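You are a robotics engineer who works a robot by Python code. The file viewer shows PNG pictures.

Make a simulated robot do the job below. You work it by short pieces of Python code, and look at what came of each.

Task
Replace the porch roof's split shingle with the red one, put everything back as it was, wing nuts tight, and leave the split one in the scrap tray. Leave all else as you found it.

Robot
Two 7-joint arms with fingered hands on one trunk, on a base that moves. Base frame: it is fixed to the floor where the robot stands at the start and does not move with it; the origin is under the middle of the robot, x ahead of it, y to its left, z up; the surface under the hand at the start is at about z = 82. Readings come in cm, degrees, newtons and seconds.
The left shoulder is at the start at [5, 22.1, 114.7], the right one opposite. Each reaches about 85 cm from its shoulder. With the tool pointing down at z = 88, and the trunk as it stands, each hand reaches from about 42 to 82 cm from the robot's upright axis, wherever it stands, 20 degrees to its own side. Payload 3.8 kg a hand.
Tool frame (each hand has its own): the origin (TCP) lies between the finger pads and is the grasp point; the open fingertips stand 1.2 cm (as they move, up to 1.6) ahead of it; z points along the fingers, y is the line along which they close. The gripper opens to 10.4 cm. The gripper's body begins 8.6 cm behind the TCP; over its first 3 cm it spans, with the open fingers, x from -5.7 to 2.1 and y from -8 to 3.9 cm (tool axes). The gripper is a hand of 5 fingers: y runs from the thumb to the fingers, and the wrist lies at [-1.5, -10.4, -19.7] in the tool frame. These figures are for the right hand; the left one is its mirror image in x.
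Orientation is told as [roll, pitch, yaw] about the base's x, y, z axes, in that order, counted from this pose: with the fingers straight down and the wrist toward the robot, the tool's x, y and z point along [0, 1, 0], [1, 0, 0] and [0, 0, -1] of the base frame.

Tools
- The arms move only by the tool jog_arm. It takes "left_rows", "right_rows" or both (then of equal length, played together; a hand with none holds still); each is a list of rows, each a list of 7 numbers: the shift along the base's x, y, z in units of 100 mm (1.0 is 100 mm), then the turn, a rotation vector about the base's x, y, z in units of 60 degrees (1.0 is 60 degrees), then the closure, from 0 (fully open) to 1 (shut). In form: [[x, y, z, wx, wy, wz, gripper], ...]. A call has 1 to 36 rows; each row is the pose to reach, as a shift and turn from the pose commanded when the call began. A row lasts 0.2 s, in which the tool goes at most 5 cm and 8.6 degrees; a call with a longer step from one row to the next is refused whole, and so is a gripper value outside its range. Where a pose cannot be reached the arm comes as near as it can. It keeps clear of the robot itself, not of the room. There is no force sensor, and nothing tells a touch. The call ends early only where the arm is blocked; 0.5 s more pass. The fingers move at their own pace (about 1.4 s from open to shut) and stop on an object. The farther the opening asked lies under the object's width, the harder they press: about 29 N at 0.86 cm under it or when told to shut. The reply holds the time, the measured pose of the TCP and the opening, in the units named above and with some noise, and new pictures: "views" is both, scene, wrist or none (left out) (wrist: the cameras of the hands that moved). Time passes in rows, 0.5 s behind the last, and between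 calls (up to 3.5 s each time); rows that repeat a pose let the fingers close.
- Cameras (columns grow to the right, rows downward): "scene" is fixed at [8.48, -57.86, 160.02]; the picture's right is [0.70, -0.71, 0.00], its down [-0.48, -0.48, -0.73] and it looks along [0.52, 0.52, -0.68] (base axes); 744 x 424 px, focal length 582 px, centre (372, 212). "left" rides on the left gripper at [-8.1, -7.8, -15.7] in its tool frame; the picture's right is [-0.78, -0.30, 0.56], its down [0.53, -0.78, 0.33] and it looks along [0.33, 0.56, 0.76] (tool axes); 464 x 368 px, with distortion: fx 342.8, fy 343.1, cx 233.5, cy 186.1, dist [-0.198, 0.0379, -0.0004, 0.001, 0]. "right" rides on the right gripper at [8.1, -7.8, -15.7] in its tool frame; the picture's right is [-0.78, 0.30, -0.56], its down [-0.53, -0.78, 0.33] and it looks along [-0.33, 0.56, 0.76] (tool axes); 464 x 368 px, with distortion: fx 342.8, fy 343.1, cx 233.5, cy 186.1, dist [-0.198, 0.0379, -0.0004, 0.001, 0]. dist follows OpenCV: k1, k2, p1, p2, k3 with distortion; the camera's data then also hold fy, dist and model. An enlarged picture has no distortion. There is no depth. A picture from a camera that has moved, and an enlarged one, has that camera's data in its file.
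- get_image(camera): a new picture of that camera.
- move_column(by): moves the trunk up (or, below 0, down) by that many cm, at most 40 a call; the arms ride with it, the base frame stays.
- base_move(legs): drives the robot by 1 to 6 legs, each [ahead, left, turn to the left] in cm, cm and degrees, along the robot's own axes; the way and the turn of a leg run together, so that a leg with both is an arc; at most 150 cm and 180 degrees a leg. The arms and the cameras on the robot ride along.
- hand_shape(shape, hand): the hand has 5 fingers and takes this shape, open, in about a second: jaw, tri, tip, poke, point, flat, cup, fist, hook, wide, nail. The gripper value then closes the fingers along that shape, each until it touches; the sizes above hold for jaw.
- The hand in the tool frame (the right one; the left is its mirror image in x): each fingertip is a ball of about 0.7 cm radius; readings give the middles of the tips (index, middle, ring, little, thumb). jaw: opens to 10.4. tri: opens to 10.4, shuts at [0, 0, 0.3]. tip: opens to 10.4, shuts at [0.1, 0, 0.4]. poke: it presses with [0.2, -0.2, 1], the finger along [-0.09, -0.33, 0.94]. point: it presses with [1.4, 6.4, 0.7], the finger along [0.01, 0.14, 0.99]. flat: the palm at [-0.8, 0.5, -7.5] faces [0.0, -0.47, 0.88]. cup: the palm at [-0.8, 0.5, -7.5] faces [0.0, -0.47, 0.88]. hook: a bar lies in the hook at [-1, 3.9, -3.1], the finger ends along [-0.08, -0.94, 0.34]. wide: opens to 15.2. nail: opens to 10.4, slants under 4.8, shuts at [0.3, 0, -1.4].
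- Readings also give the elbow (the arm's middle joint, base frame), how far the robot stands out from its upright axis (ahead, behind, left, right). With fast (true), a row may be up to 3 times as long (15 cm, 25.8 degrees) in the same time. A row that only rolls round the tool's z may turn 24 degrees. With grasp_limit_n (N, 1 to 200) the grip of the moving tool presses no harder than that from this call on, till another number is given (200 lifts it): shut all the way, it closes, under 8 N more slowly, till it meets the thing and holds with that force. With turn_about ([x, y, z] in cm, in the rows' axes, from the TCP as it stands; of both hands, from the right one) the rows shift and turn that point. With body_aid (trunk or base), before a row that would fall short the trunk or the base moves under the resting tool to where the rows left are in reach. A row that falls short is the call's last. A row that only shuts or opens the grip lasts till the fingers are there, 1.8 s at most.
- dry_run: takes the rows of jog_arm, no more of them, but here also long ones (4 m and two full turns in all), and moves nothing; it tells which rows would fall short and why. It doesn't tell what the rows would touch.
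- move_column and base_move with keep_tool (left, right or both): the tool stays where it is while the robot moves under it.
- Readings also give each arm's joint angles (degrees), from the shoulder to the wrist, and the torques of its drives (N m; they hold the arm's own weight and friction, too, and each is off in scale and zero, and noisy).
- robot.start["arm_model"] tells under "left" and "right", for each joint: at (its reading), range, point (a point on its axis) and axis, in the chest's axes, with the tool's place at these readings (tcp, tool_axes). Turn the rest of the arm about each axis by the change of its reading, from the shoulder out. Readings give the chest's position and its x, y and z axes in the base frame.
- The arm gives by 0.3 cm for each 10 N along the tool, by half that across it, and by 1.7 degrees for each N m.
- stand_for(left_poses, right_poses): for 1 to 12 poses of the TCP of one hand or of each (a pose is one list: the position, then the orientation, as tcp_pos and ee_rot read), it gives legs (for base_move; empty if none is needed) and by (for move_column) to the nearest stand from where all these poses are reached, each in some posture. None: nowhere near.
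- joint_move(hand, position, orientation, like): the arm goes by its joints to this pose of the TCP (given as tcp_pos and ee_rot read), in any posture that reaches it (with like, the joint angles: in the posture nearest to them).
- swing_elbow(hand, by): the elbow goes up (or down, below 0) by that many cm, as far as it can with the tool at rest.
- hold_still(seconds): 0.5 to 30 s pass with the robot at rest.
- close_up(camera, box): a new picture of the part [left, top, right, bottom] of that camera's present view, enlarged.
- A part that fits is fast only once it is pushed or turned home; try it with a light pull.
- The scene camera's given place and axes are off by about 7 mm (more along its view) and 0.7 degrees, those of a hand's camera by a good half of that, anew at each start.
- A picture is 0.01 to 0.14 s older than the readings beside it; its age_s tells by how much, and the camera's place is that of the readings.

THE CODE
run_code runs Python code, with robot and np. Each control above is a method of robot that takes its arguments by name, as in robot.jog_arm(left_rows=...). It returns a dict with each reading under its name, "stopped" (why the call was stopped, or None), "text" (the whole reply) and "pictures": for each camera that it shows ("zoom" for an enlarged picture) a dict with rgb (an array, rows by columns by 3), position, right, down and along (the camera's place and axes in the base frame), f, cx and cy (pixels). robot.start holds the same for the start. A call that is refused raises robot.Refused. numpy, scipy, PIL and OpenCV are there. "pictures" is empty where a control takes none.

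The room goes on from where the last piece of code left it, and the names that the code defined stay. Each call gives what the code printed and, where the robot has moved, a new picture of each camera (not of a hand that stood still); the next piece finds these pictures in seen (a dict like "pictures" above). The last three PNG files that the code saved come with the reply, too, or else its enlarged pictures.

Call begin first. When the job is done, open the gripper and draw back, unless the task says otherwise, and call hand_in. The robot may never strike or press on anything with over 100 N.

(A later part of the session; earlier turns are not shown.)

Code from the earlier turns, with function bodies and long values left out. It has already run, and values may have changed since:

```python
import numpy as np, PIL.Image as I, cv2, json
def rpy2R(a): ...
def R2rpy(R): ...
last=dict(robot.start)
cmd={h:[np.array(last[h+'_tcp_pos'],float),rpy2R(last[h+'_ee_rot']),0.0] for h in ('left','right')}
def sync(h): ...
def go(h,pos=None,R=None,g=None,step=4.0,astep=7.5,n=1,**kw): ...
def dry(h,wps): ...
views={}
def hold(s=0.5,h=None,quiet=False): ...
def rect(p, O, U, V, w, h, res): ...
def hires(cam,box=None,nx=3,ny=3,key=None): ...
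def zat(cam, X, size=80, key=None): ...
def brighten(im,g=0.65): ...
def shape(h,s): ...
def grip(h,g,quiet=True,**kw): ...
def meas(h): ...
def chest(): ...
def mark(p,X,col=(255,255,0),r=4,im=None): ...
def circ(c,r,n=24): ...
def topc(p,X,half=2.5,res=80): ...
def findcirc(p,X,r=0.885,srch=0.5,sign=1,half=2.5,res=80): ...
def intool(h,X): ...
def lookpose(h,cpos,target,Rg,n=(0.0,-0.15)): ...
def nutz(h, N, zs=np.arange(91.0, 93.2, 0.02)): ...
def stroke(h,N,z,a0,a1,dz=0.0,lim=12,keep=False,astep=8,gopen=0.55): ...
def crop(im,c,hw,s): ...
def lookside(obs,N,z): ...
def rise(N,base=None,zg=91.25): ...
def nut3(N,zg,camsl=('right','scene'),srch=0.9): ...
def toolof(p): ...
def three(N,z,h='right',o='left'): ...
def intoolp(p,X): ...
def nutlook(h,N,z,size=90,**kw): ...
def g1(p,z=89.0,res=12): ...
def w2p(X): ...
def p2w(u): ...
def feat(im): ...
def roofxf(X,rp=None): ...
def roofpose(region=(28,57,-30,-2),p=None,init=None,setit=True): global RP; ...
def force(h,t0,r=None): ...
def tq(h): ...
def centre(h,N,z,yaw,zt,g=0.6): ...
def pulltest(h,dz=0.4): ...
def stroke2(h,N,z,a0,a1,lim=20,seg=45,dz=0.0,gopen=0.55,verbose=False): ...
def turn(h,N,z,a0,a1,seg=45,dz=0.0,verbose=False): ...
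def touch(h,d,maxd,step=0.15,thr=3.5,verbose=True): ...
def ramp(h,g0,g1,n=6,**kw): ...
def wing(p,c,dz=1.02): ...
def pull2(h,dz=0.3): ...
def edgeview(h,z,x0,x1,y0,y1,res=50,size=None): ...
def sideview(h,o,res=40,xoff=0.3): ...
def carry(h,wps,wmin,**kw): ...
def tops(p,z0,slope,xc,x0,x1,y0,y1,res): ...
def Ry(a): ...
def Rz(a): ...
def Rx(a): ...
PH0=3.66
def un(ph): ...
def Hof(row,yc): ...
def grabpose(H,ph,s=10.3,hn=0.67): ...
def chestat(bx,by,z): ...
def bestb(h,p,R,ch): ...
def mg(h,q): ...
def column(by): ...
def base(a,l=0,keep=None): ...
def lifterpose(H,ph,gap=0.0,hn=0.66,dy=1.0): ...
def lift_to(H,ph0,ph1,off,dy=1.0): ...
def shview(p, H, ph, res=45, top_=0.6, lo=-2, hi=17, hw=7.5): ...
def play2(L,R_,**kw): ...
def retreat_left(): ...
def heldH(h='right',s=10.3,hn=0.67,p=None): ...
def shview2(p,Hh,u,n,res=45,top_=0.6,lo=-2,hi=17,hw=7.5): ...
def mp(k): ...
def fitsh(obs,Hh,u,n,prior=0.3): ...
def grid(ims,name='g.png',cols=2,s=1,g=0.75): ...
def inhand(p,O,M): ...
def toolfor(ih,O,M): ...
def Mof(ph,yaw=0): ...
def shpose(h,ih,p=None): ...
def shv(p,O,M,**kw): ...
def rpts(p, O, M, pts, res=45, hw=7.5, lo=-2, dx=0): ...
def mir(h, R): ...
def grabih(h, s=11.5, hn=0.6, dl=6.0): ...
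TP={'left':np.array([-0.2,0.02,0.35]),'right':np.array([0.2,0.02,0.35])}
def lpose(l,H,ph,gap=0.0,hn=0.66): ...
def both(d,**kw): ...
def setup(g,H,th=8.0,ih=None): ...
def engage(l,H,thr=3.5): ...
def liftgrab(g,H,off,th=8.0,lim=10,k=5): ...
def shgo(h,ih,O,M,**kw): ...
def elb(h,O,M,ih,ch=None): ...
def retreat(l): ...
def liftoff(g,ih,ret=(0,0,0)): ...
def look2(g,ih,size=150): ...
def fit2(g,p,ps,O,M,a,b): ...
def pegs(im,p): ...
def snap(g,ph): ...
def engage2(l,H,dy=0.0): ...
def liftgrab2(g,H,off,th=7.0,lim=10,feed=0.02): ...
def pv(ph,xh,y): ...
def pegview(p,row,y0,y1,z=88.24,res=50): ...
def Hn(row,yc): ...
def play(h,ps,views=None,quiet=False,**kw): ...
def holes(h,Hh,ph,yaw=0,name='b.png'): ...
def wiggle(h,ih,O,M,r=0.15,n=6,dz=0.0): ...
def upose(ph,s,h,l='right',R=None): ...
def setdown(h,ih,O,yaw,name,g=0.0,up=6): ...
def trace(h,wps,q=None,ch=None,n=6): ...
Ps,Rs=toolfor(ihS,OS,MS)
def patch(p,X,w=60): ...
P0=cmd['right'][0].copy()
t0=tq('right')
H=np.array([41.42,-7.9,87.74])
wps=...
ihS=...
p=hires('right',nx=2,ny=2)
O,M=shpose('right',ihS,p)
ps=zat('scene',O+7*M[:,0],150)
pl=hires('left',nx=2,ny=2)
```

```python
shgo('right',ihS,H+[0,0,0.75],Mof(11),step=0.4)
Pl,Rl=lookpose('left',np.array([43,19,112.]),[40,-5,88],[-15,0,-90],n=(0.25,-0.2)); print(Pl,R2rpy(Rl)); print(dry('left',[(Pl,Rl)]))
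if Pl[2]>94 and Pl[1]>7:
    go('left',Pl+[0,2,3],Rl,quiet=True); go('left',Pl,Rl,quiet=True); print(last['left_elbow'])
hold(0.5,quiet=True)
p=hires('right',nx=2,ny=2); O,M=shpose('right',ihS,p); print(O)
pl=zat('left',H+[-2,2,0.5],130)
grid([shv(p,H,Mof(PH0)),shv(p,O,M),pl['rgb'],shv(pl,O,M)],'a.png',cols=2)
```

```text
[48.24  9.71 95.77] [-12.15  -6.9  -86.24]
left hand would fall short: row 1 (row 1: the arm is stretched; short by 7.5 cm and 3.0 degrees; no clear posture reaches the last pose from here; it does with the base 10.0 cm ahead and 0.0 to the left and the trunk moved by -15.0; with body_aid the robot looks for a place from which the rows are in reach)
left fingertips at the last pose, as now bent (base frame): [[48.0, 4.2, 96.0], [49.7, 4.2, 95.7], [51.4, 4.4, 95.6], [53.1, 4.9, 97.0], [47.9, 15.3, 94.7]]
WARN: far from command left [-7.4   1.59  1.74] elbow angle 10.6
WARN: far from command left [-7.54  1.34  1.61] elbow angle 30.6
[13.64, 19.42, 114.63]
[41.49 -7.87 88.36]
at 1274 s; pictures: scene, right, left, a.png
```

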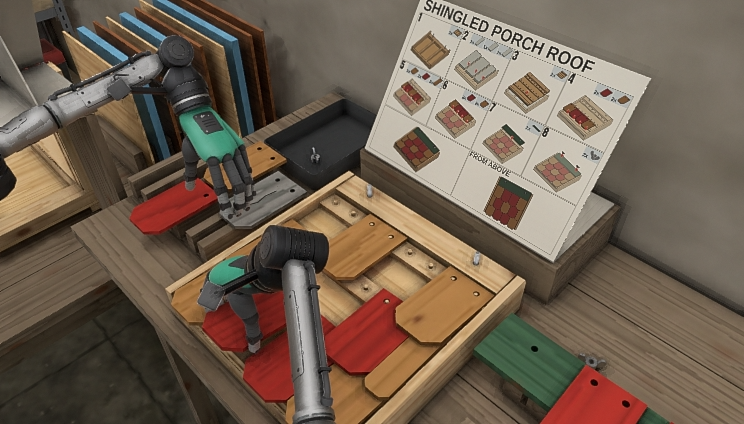

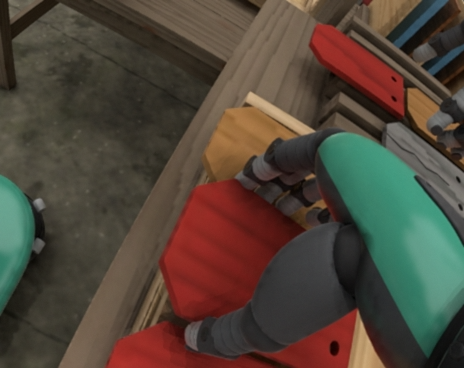

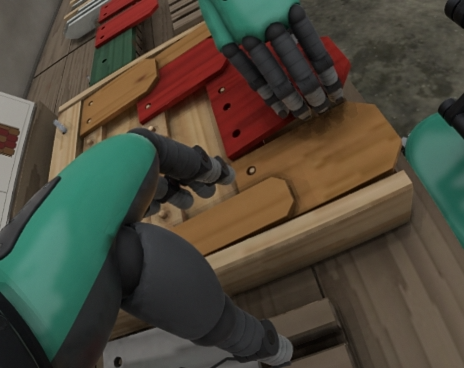

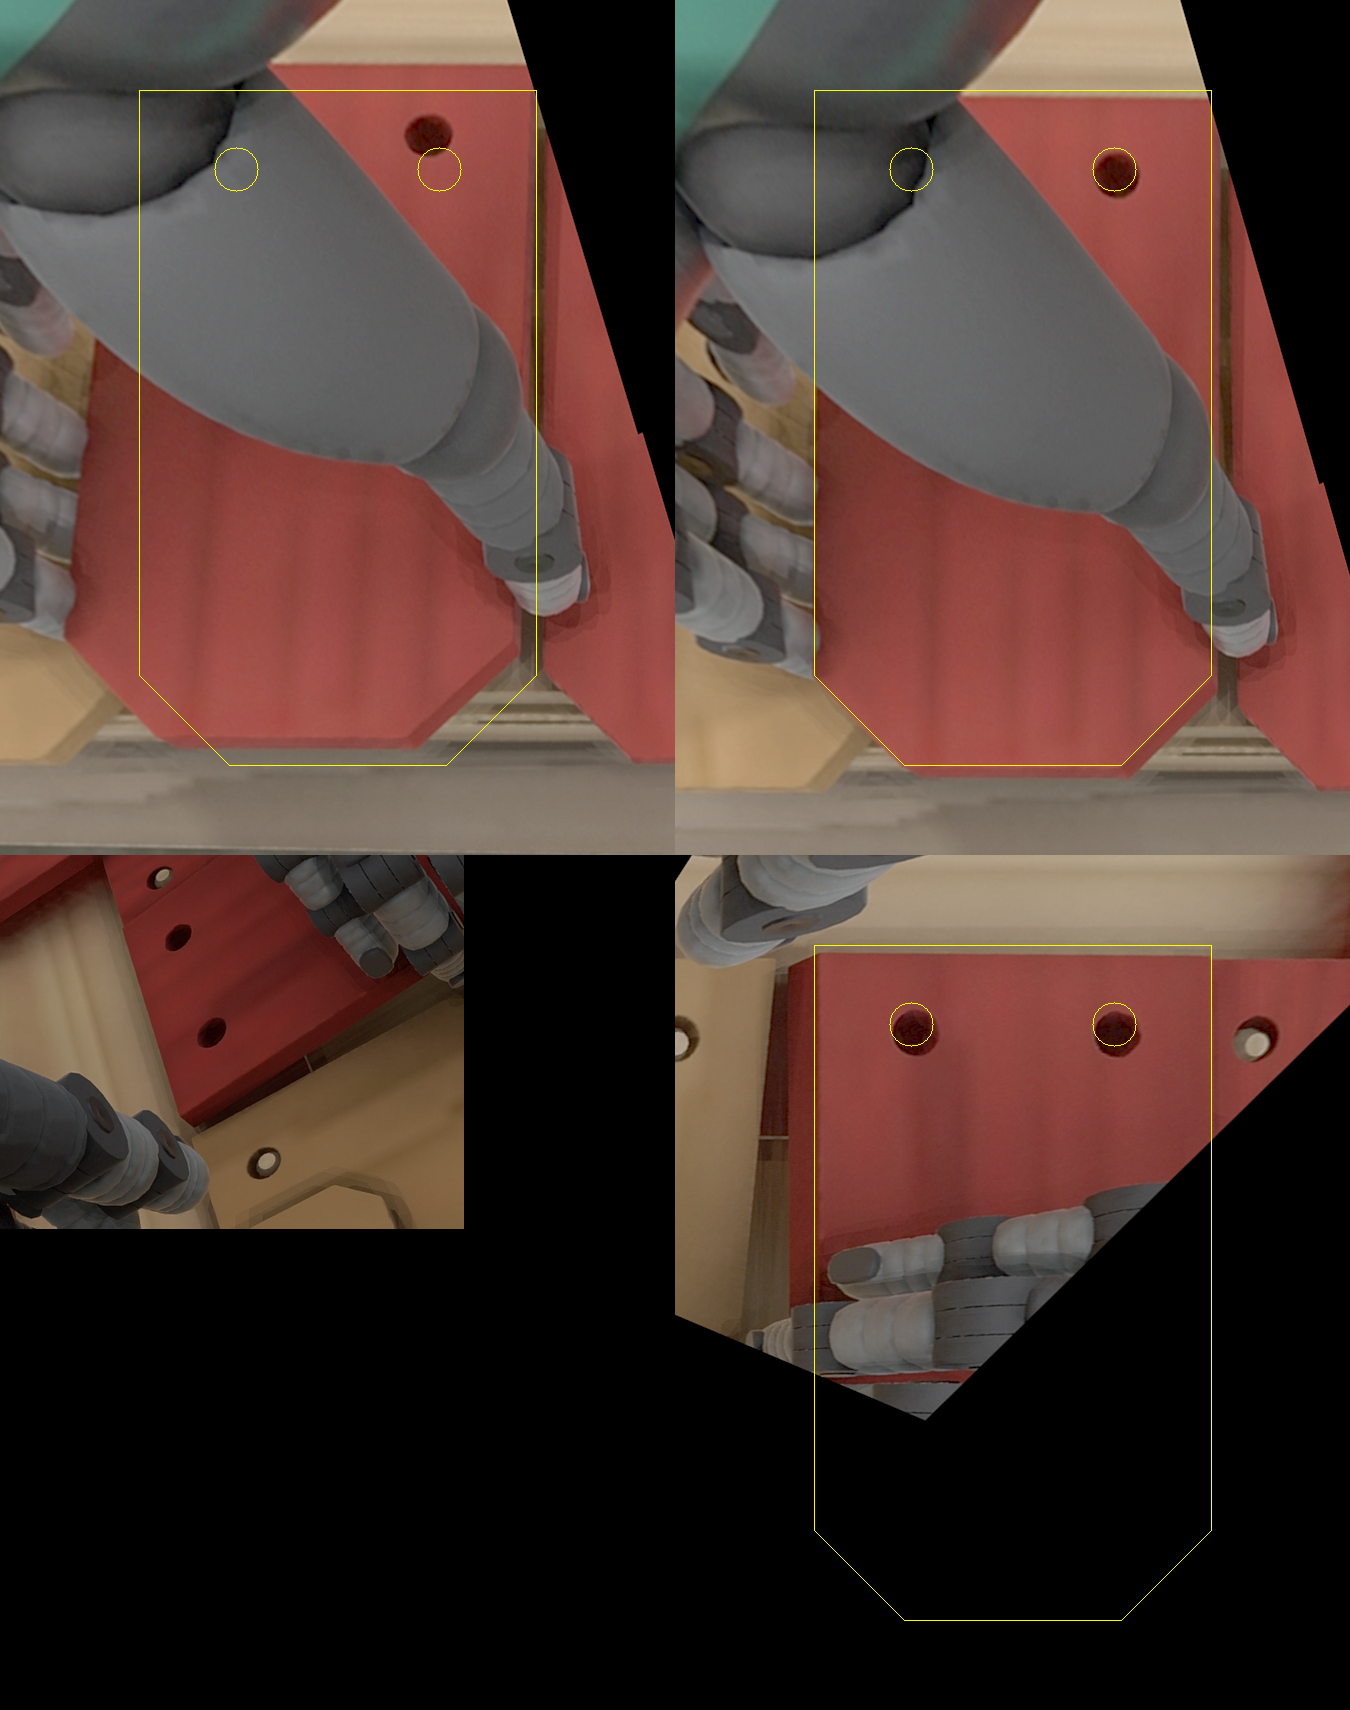

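```python
sync('left')
Hb=H+[0.03,0.12,0]; t0=tq('right')
for dz,ph in [(0.45,11),(0.2,11),(0.0,11.3),(-0.2,12)]:
    shgo('right',ihS,Hb+[0,0,dz],Mof(ph),step=0.2); print(dz,force('right',t0),shpose('right',ihS)[0])
wiggle('right',ihS,Hb+[0,0,-0.2],Mof(12),r=0.12); print(force('right',t0),last['right_grip_width'])
p=hires('right',nx=2,ny=2); pl=zat('left',H+[-2,0,0.5],110); z1=zat('right',H+Mof(11)@[1.75,2.25,0.3],50)
grid([shv(p,H,Mof(11)),shv(pl,H,Mof(11)),z1['rgb'],cv2.resize(pl['rgb'],None,fx=1.45,fy=1.45)],'a.png',cols=2,g=0.6)
```

```text
0.45 [ 0.06  0.41 -0.42] [41.62 -7.81 88.18]
0.2 [ 0.02 -0.41 -0.07] [41.29 -7.72 87.84]
0.0 [ 0.27 -0.07 -0.7 ] [41.48 -7.72 87.7 ]
-0.2 [-0.25  0.14 -0.56] [41.52 -7.72 87.48]
[ 0.71  0.22 -0.55] 8.45
at 1280 s; pictures: scene, right, a.png
```

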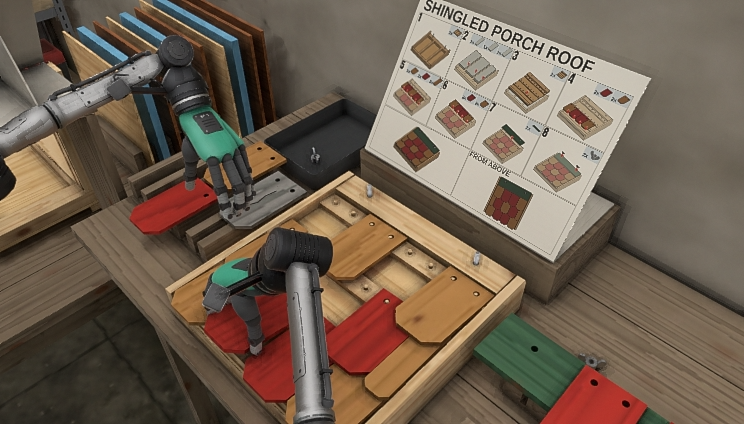

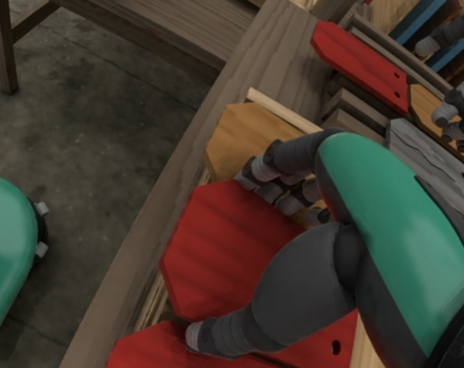

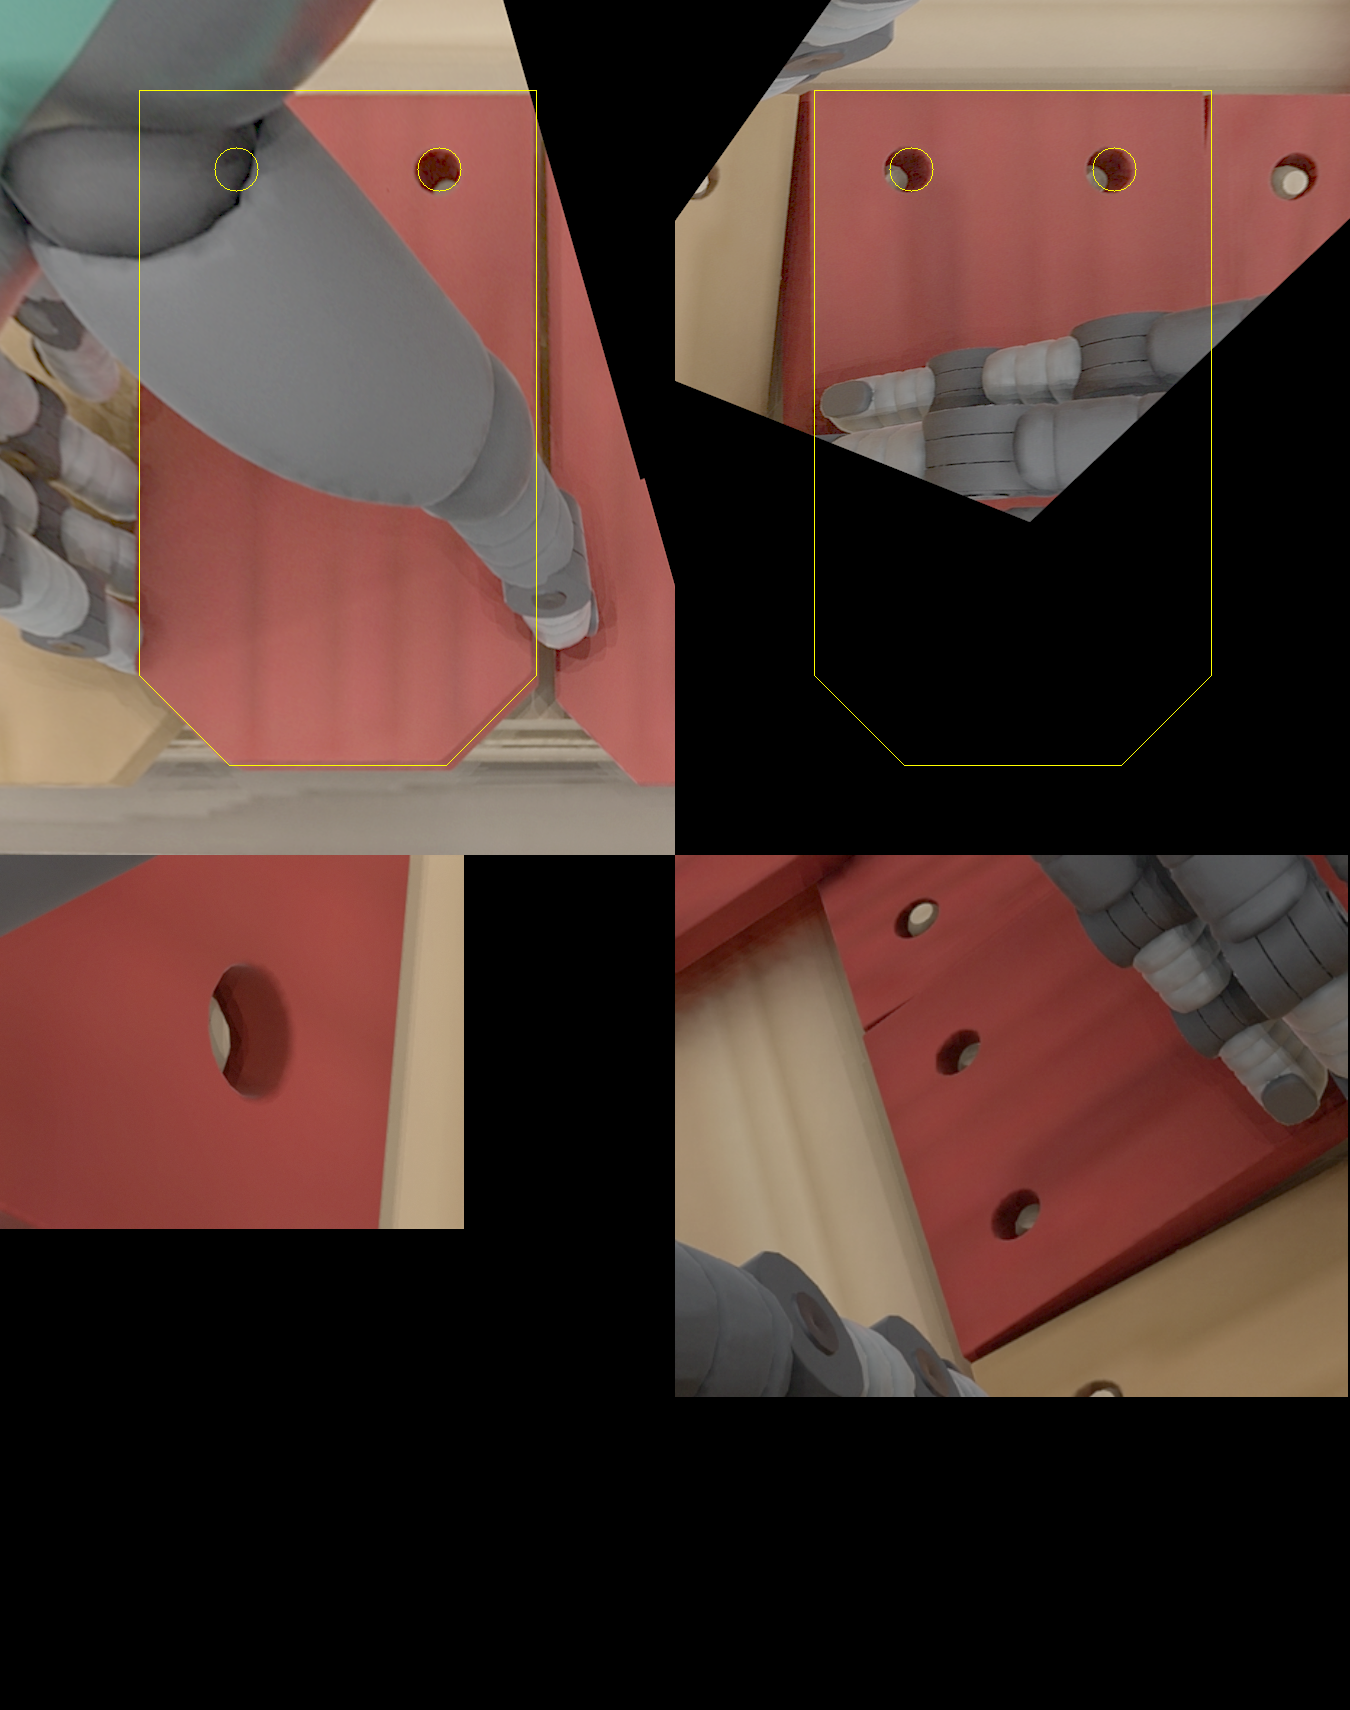

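```python
def release(h,maxd=0.6,g=0.02,up=7):
    t0=tq(h); P0=cmd[h][0].copy()
    for d in np.arange(0.15,maxd+0.01,0.15):
        go(h,P0+[-0.15*d,0,-d],quiet=True); F=force(h,t0)
        if F[2]<-1.6: go(h,P0+[-0.15*d,0,-d+0.15],quiet=True); break
    print('lowered',d,F)
    grip(h,g); hold(0.5,quiet=True)
    go(h,cmd[h][0]+[0,0,up],step=1.5,quiet=True); hold(0.5,quiet=True)
release('right')
p=hires('right',nx=2,ny=2); pl=hires('left',nx=2,ny=2)
grid([shv(p,H,Mof(PH0)),shv(pl,H,Mof(PH0))],'a.png',cols=2,g=0.6)
```

```text
lowered 0.15 [ 0.32 -0.17 -1.67]
at 1284 s; pictures: scene, right, a.png
```

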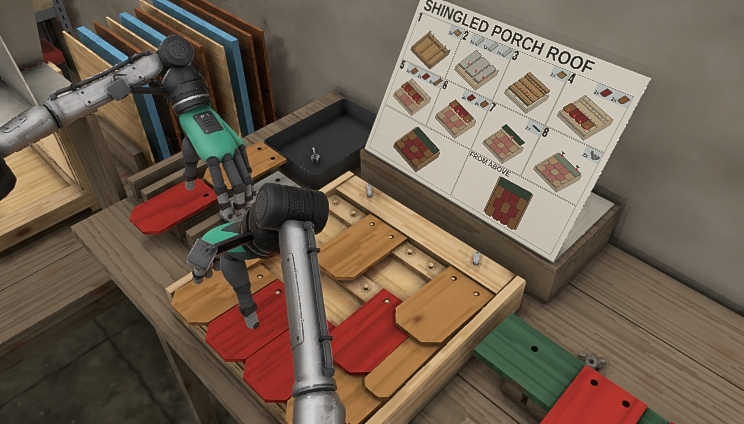

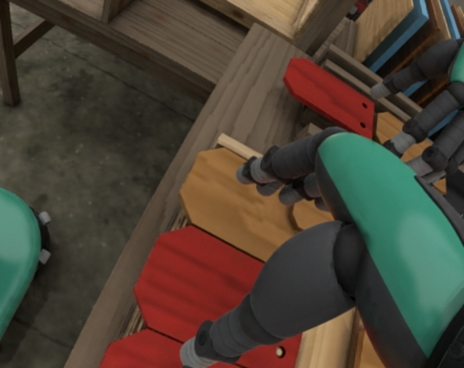

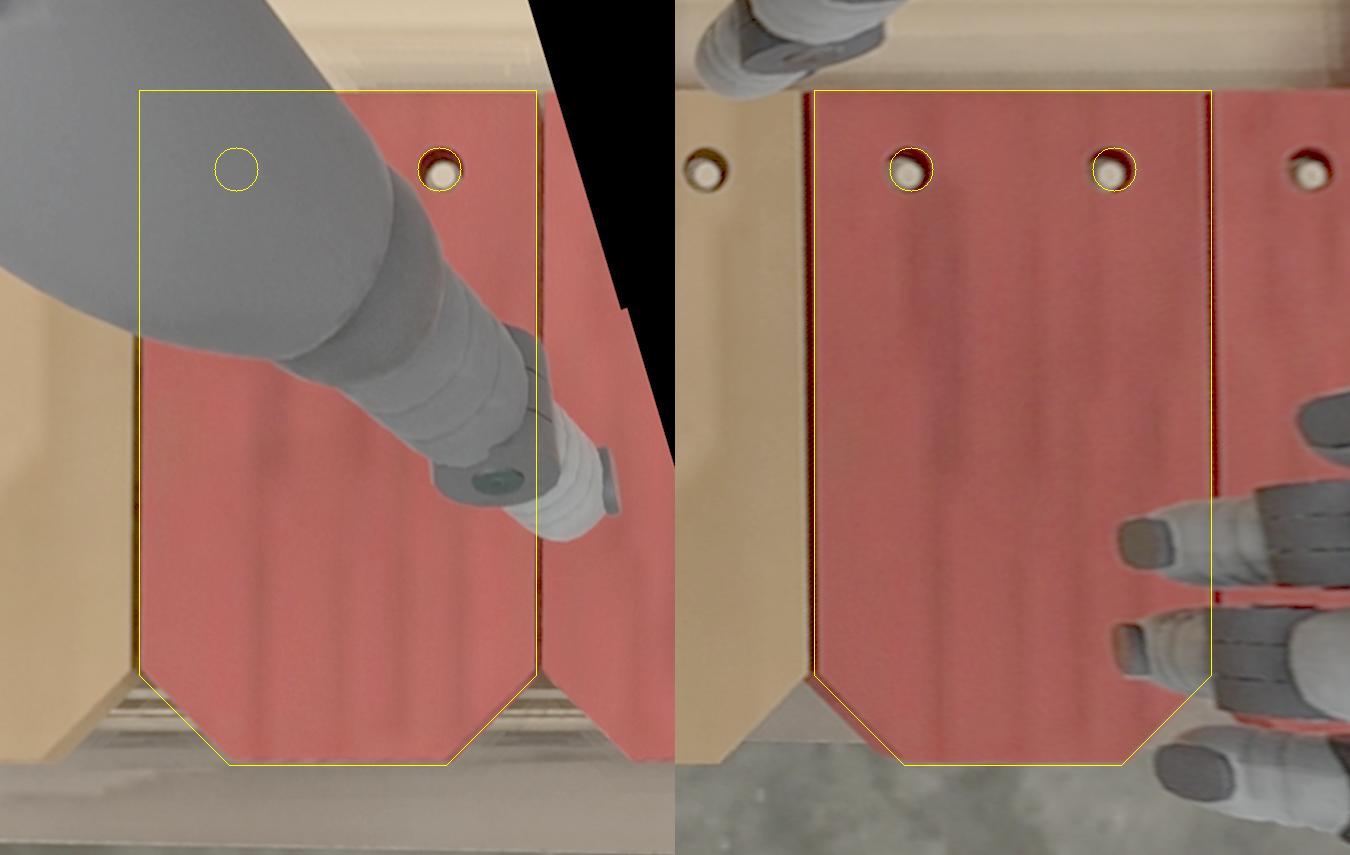

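```python
go('left',(36,14,103),rpy2R([-15,0,-90]),quiet=True)
go('right',(26,-36,106),quiet=True)
base(13)
ps=hires('scene',box=[150,190,540,424],nx=2,ny=2); pl=hires('left',nx=2,ny=2)
def rowlines(im,x1,y1,res):
    for y in np.arange(5.55,-31,-4.5):
        u=int(round((y1-y)*res)); cv2.line(im,(u,int((x1-53)*res)),(u,int((x1-52)*res)),(0,255,255),1); cv2.line(im,(u,int((x1-37)*res)),(u,int((x1-36)*res)),(0,255,255),1)
    return im
def rowview(p,row,res=45):
    Hh=Hn(row,0); u,n=un(PH0); im,_=rect(p,Hh+0.6*n-1.5*u+[0,7.5,0],[0,-1,0],u,40.5,18,res); im=brighten(im,0.7).copy()
    off=0 if row!=1 else 4.5
    for k in range(-1,4):
        yc=1.07-9*k-off+(0.05 if row==2 else -0.07 if row==0 else 0)
        pts=[(0,4.4),(13,4.4),(14.9,2.4),(14.9,-2.4),(13,-4.4),(0,-4.4)]
        q=lambda s,y:(int(round((7.5-yc-y)*res)),int(round((s+1.5)*res)))
        if yc>6 or yc<-31: continue
        for a,b in zip(pts,pts[1:]+pts[:1]): cv2.line(im,q(*a),q(*b),(255,255,0),1)
    return im
grid([rowview(ps,1),rowview(pl,1)],'a.png',cols=1)
```

```text
base [-4.7, -15.34, 0.2] chest [-4.26, -15.43, 116.69] elbows [23.22, 24.33, 116.3] [17.79, -60.1, 111.0]
at 1291 s; pictures: scene, right, left, a.png
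```

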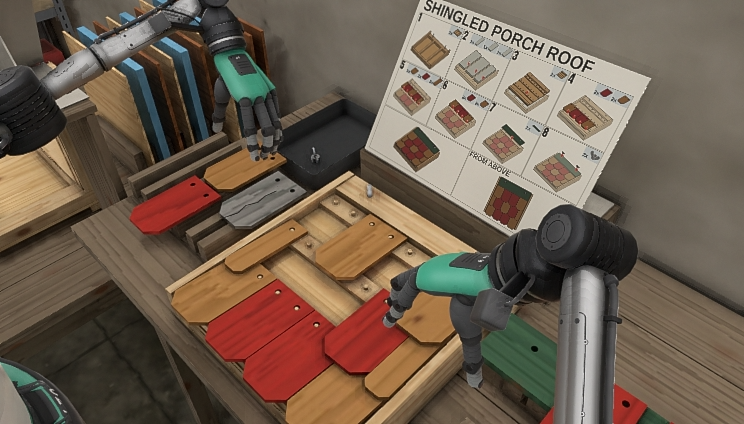

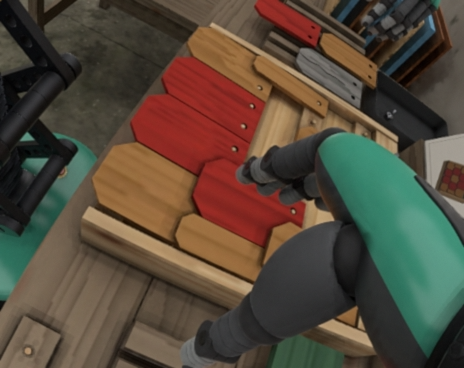

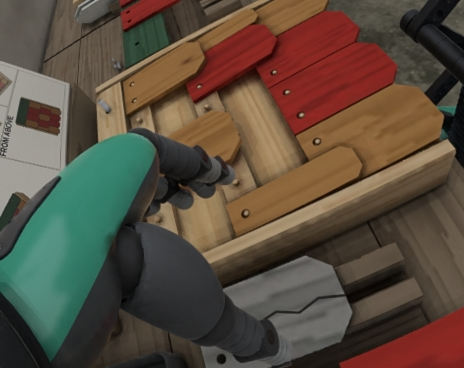

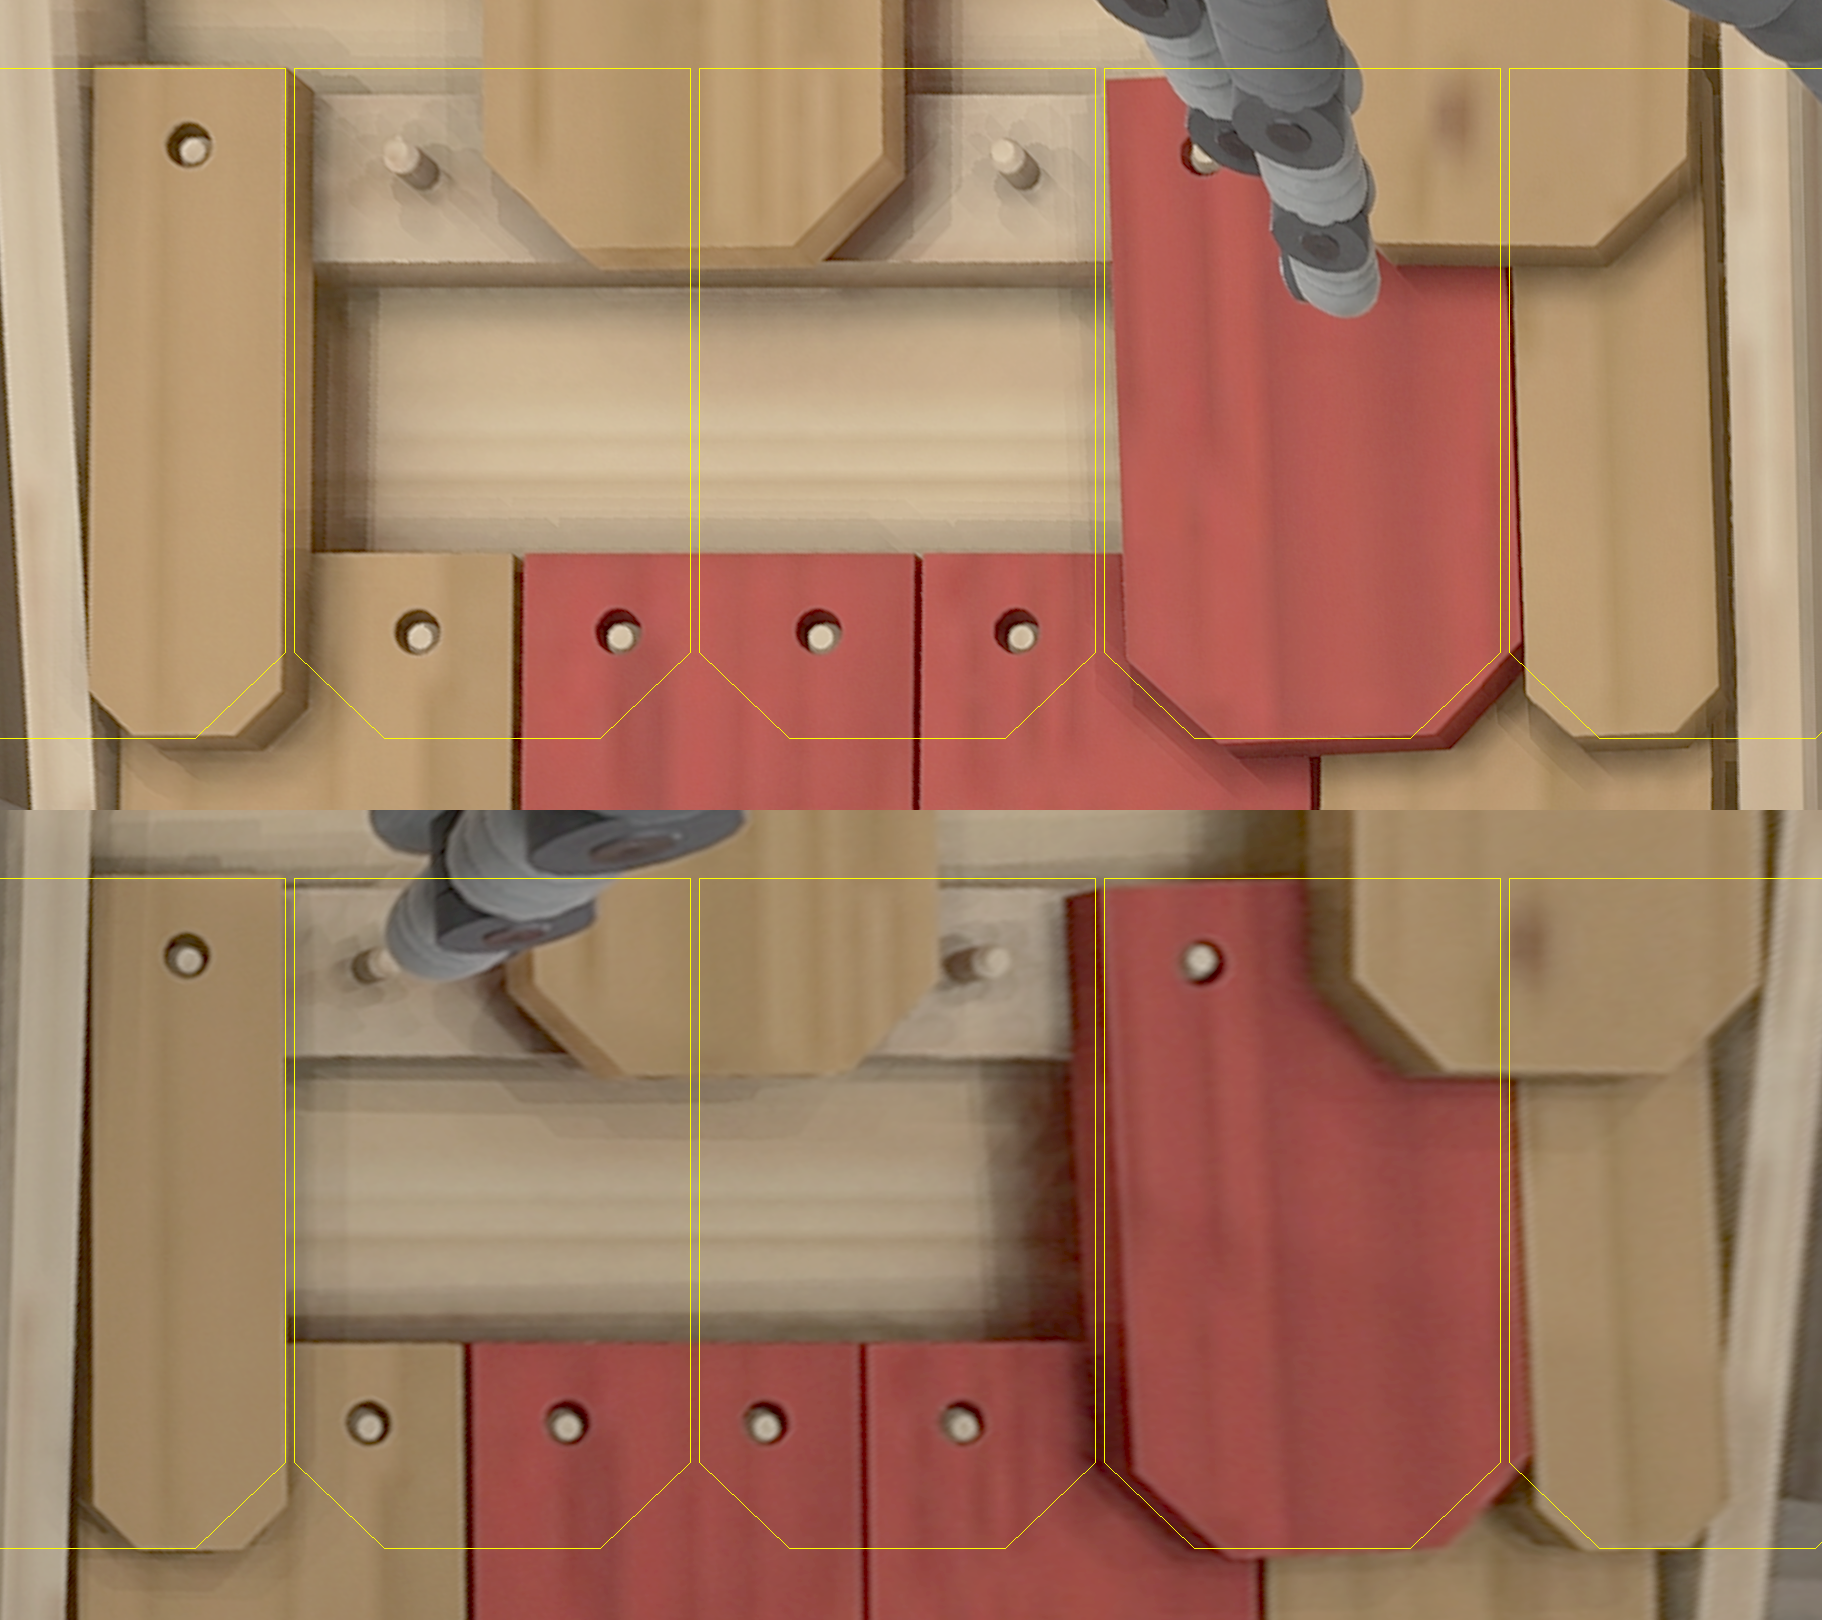

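```python
def topz(row,x): return 87.74+0.6+(62.4-10.5*row-x)*np.tan(np.radians(PH0))
def drag(h,x,y,z,d,R,thr=2.5):
    P=np.array([x,y,z+0.7])-R@TP[h]
    go(h,P+[0,0,3],R,quiet=True); go(h,P+[0,0,0.6],step=1,quiet=True)
    hit=touch(h,[0,0,-1],1.2,step=0.12,thr=thr,verbose=False); print('touch',hit,round(cmd[h][0][2]-P[2],2),last[h+'_fingertips'][0])
    go(h,cmd[h][0]+np.array(d,float),step=0.12,quiet=True); print(last[h+'_fingertips'][0])
    go(h,cmd[h][0]+[0,0,0.6],step=0.3,quiet=True); go(h,cmd[h][0]+[0,0,2.5],quiet=True)
Rd=rpy2R([0,0,10])
go('right',(39,-28,100),Rd,g=0.0,quiet=True); shape('right','poke'); hold(0.5,quiet=True); grip('right',1.0); print(last['right_fingertips'])
drag('right',38.6,-28.5,topz(1,38.6),[0,0.42,0],Rd)
ps=hires('scene',box=[280,260,500,424],nx=2,ny=2); pl=hires('left',nx=2,ny=2)
grid([rowview(ps,1),rowview(pl,1)],'a.png',cols=1)
```

```text
[[0.2, 0.08, 0.33], [-0.96, -0.38, -4.67], [-2.49, -0.77, -5.47], [-3.75, -0.96, -6.15], [0.56, -0.27, -4.12]]
touch True 0.0 [0.16, 0.06, 0.31]
[0.16, 0.06, 0.31]
at 1303 s; pictures: scene, right, a.png
```

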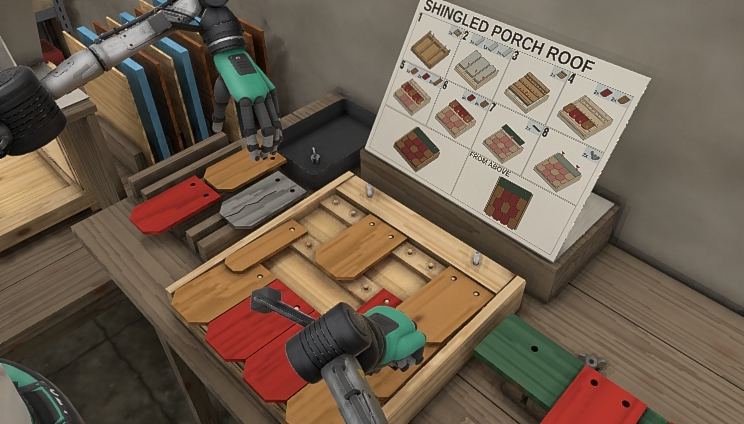

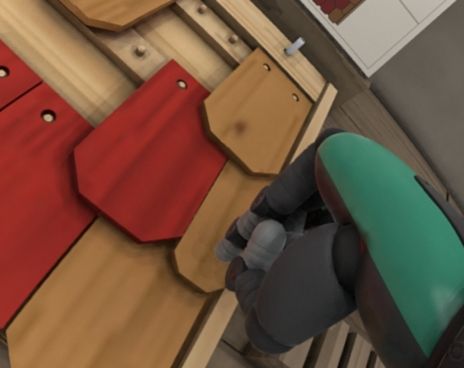

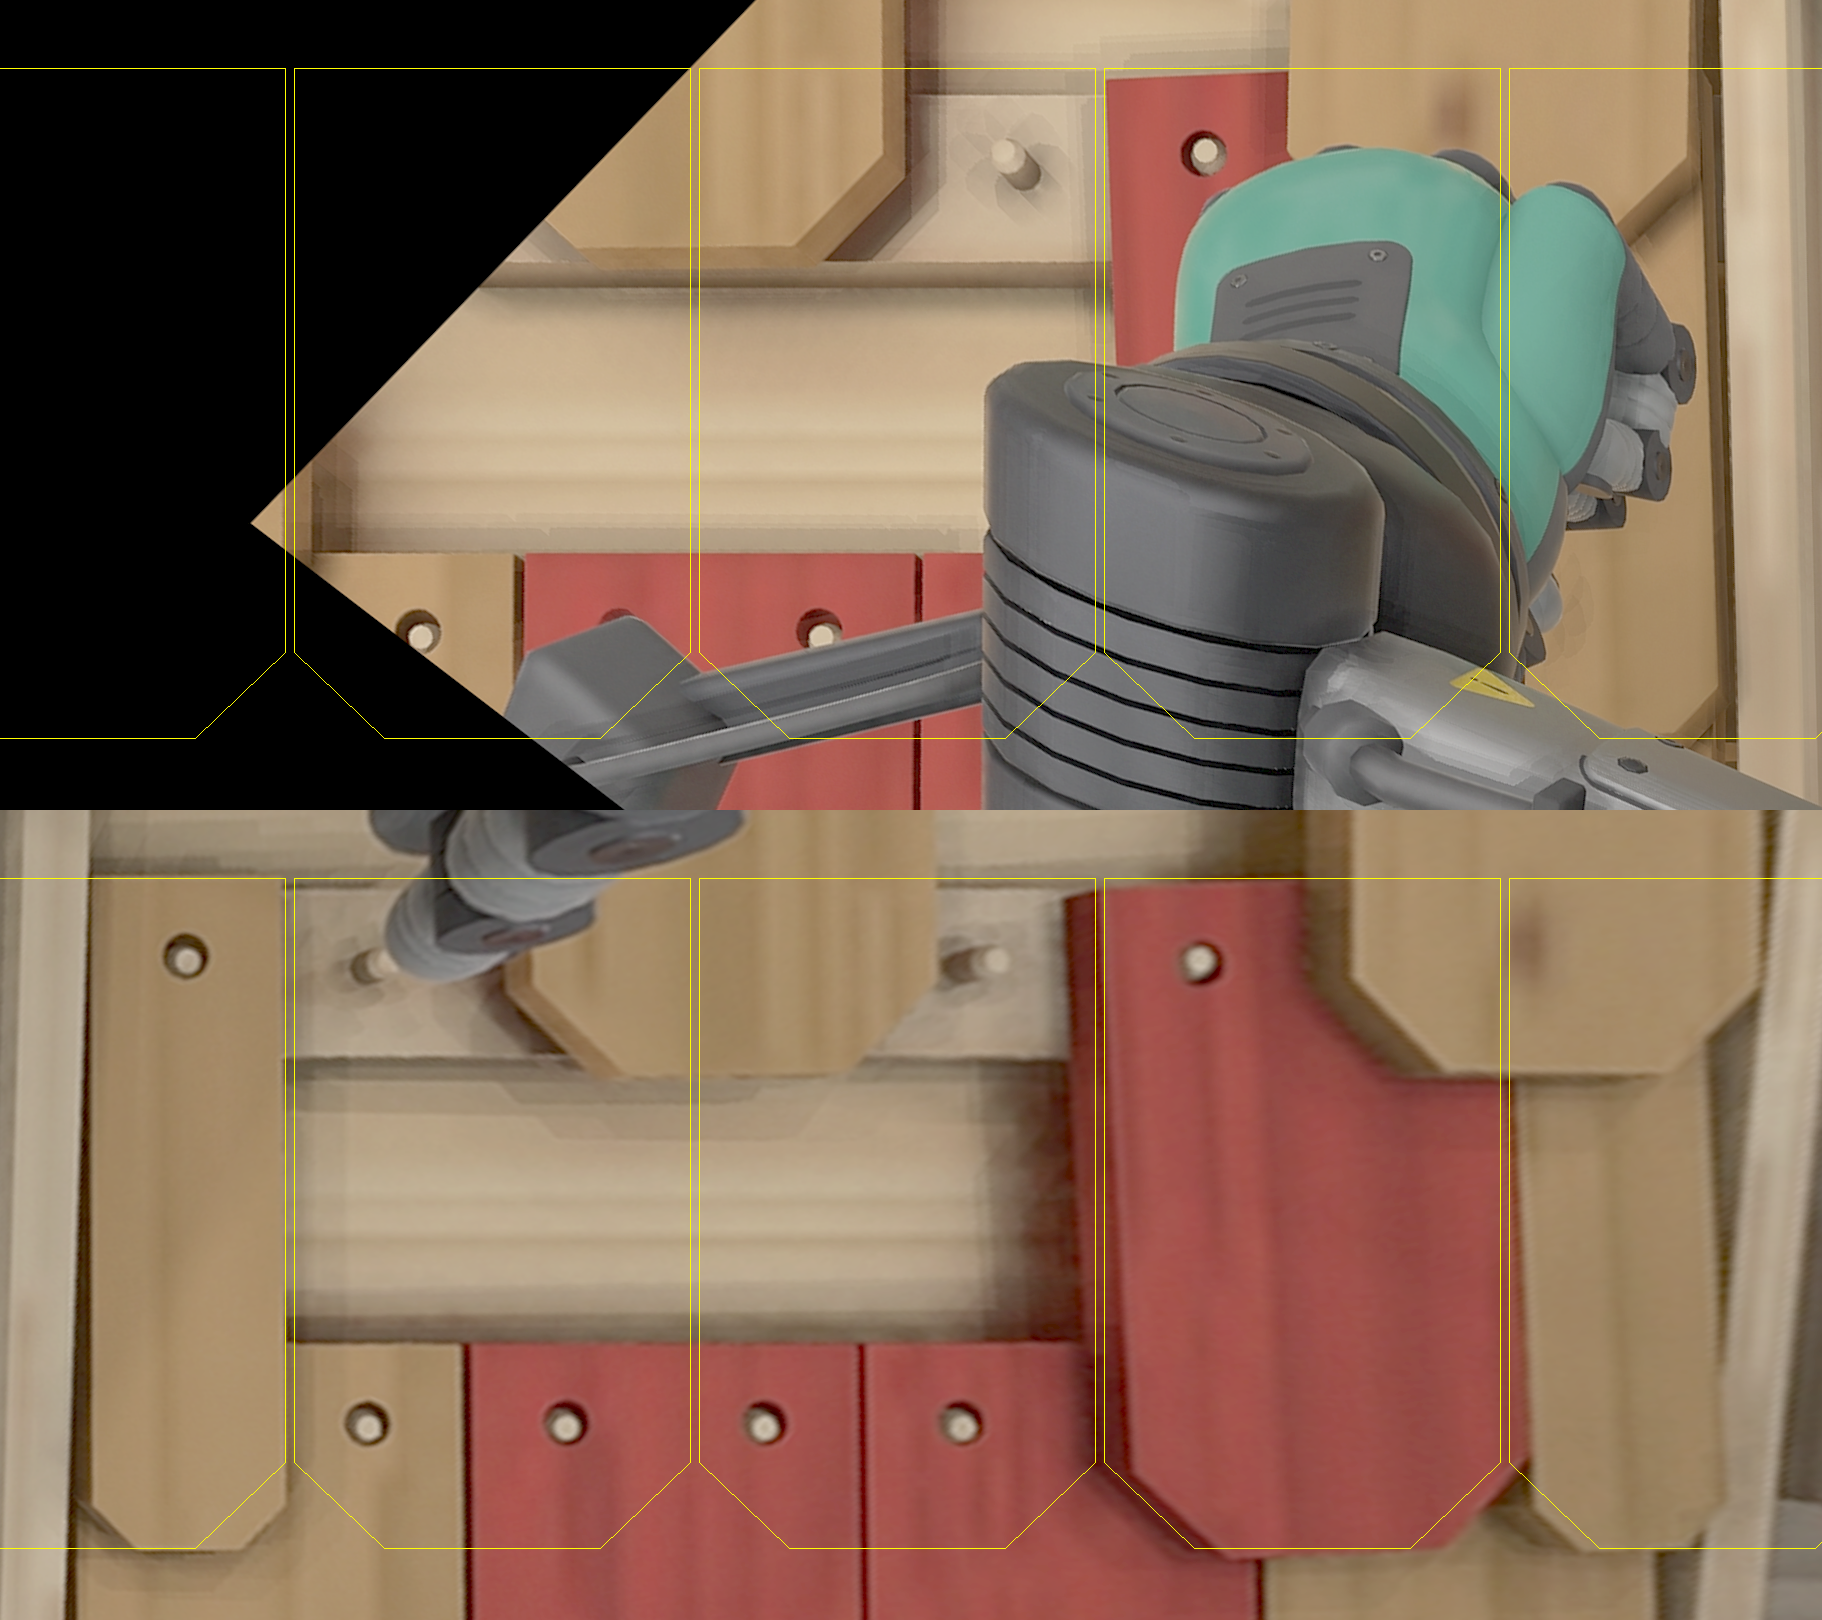

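```python
def drag(h,x,y,z,d,R,press=0.15):
    P=np.array([x,y,z+0.7])-R@TP[h]
    go(h,P+[0,0,3],R,quiet=True); go(h,P+[0,0,0.6],step=1,quiet=True); t0=tq(h)
    hit=touch(h,[0,0,-1],1.2,step=0.12,thr=2.5,verbose=False); go(h,cmd[h][0]+[0,0,-press],quiet=True)
    print('touch',hit,round(cmd[h][0][2]-P[2],2),last[h+'_fingertips'][0],force(h,t0))
    go(h,cmd[h][0]+np.array(d,float),step=0.12,quiet=True); print(last[h+'_fingertips'][0],force(h,t0))
    go(h,cmd[h][0]+[0,0,0.7],step=0.3,quiet=True); go(h,cmd[h][0]+[0,0,2.5],quiet=True)
drag('right',38.6,-22,topz(1,38.6),[0,0.6,0],Rd)
pr=hires('right',nx=2,ny=2); pl=hires('left',nx=2,ny=2)
grid([rowview(pr,1),rowview(pl,1)],'a.png',cols=1)
```

```text
touch True -0.27 [0.26, -0.11, 0.33] [-0.66  0.69 -6.09]
[0.2, -0.07, 0.3] [-2.63  1.1  -3.99]
at 1312 s; pictures: scene, right, a.png
```

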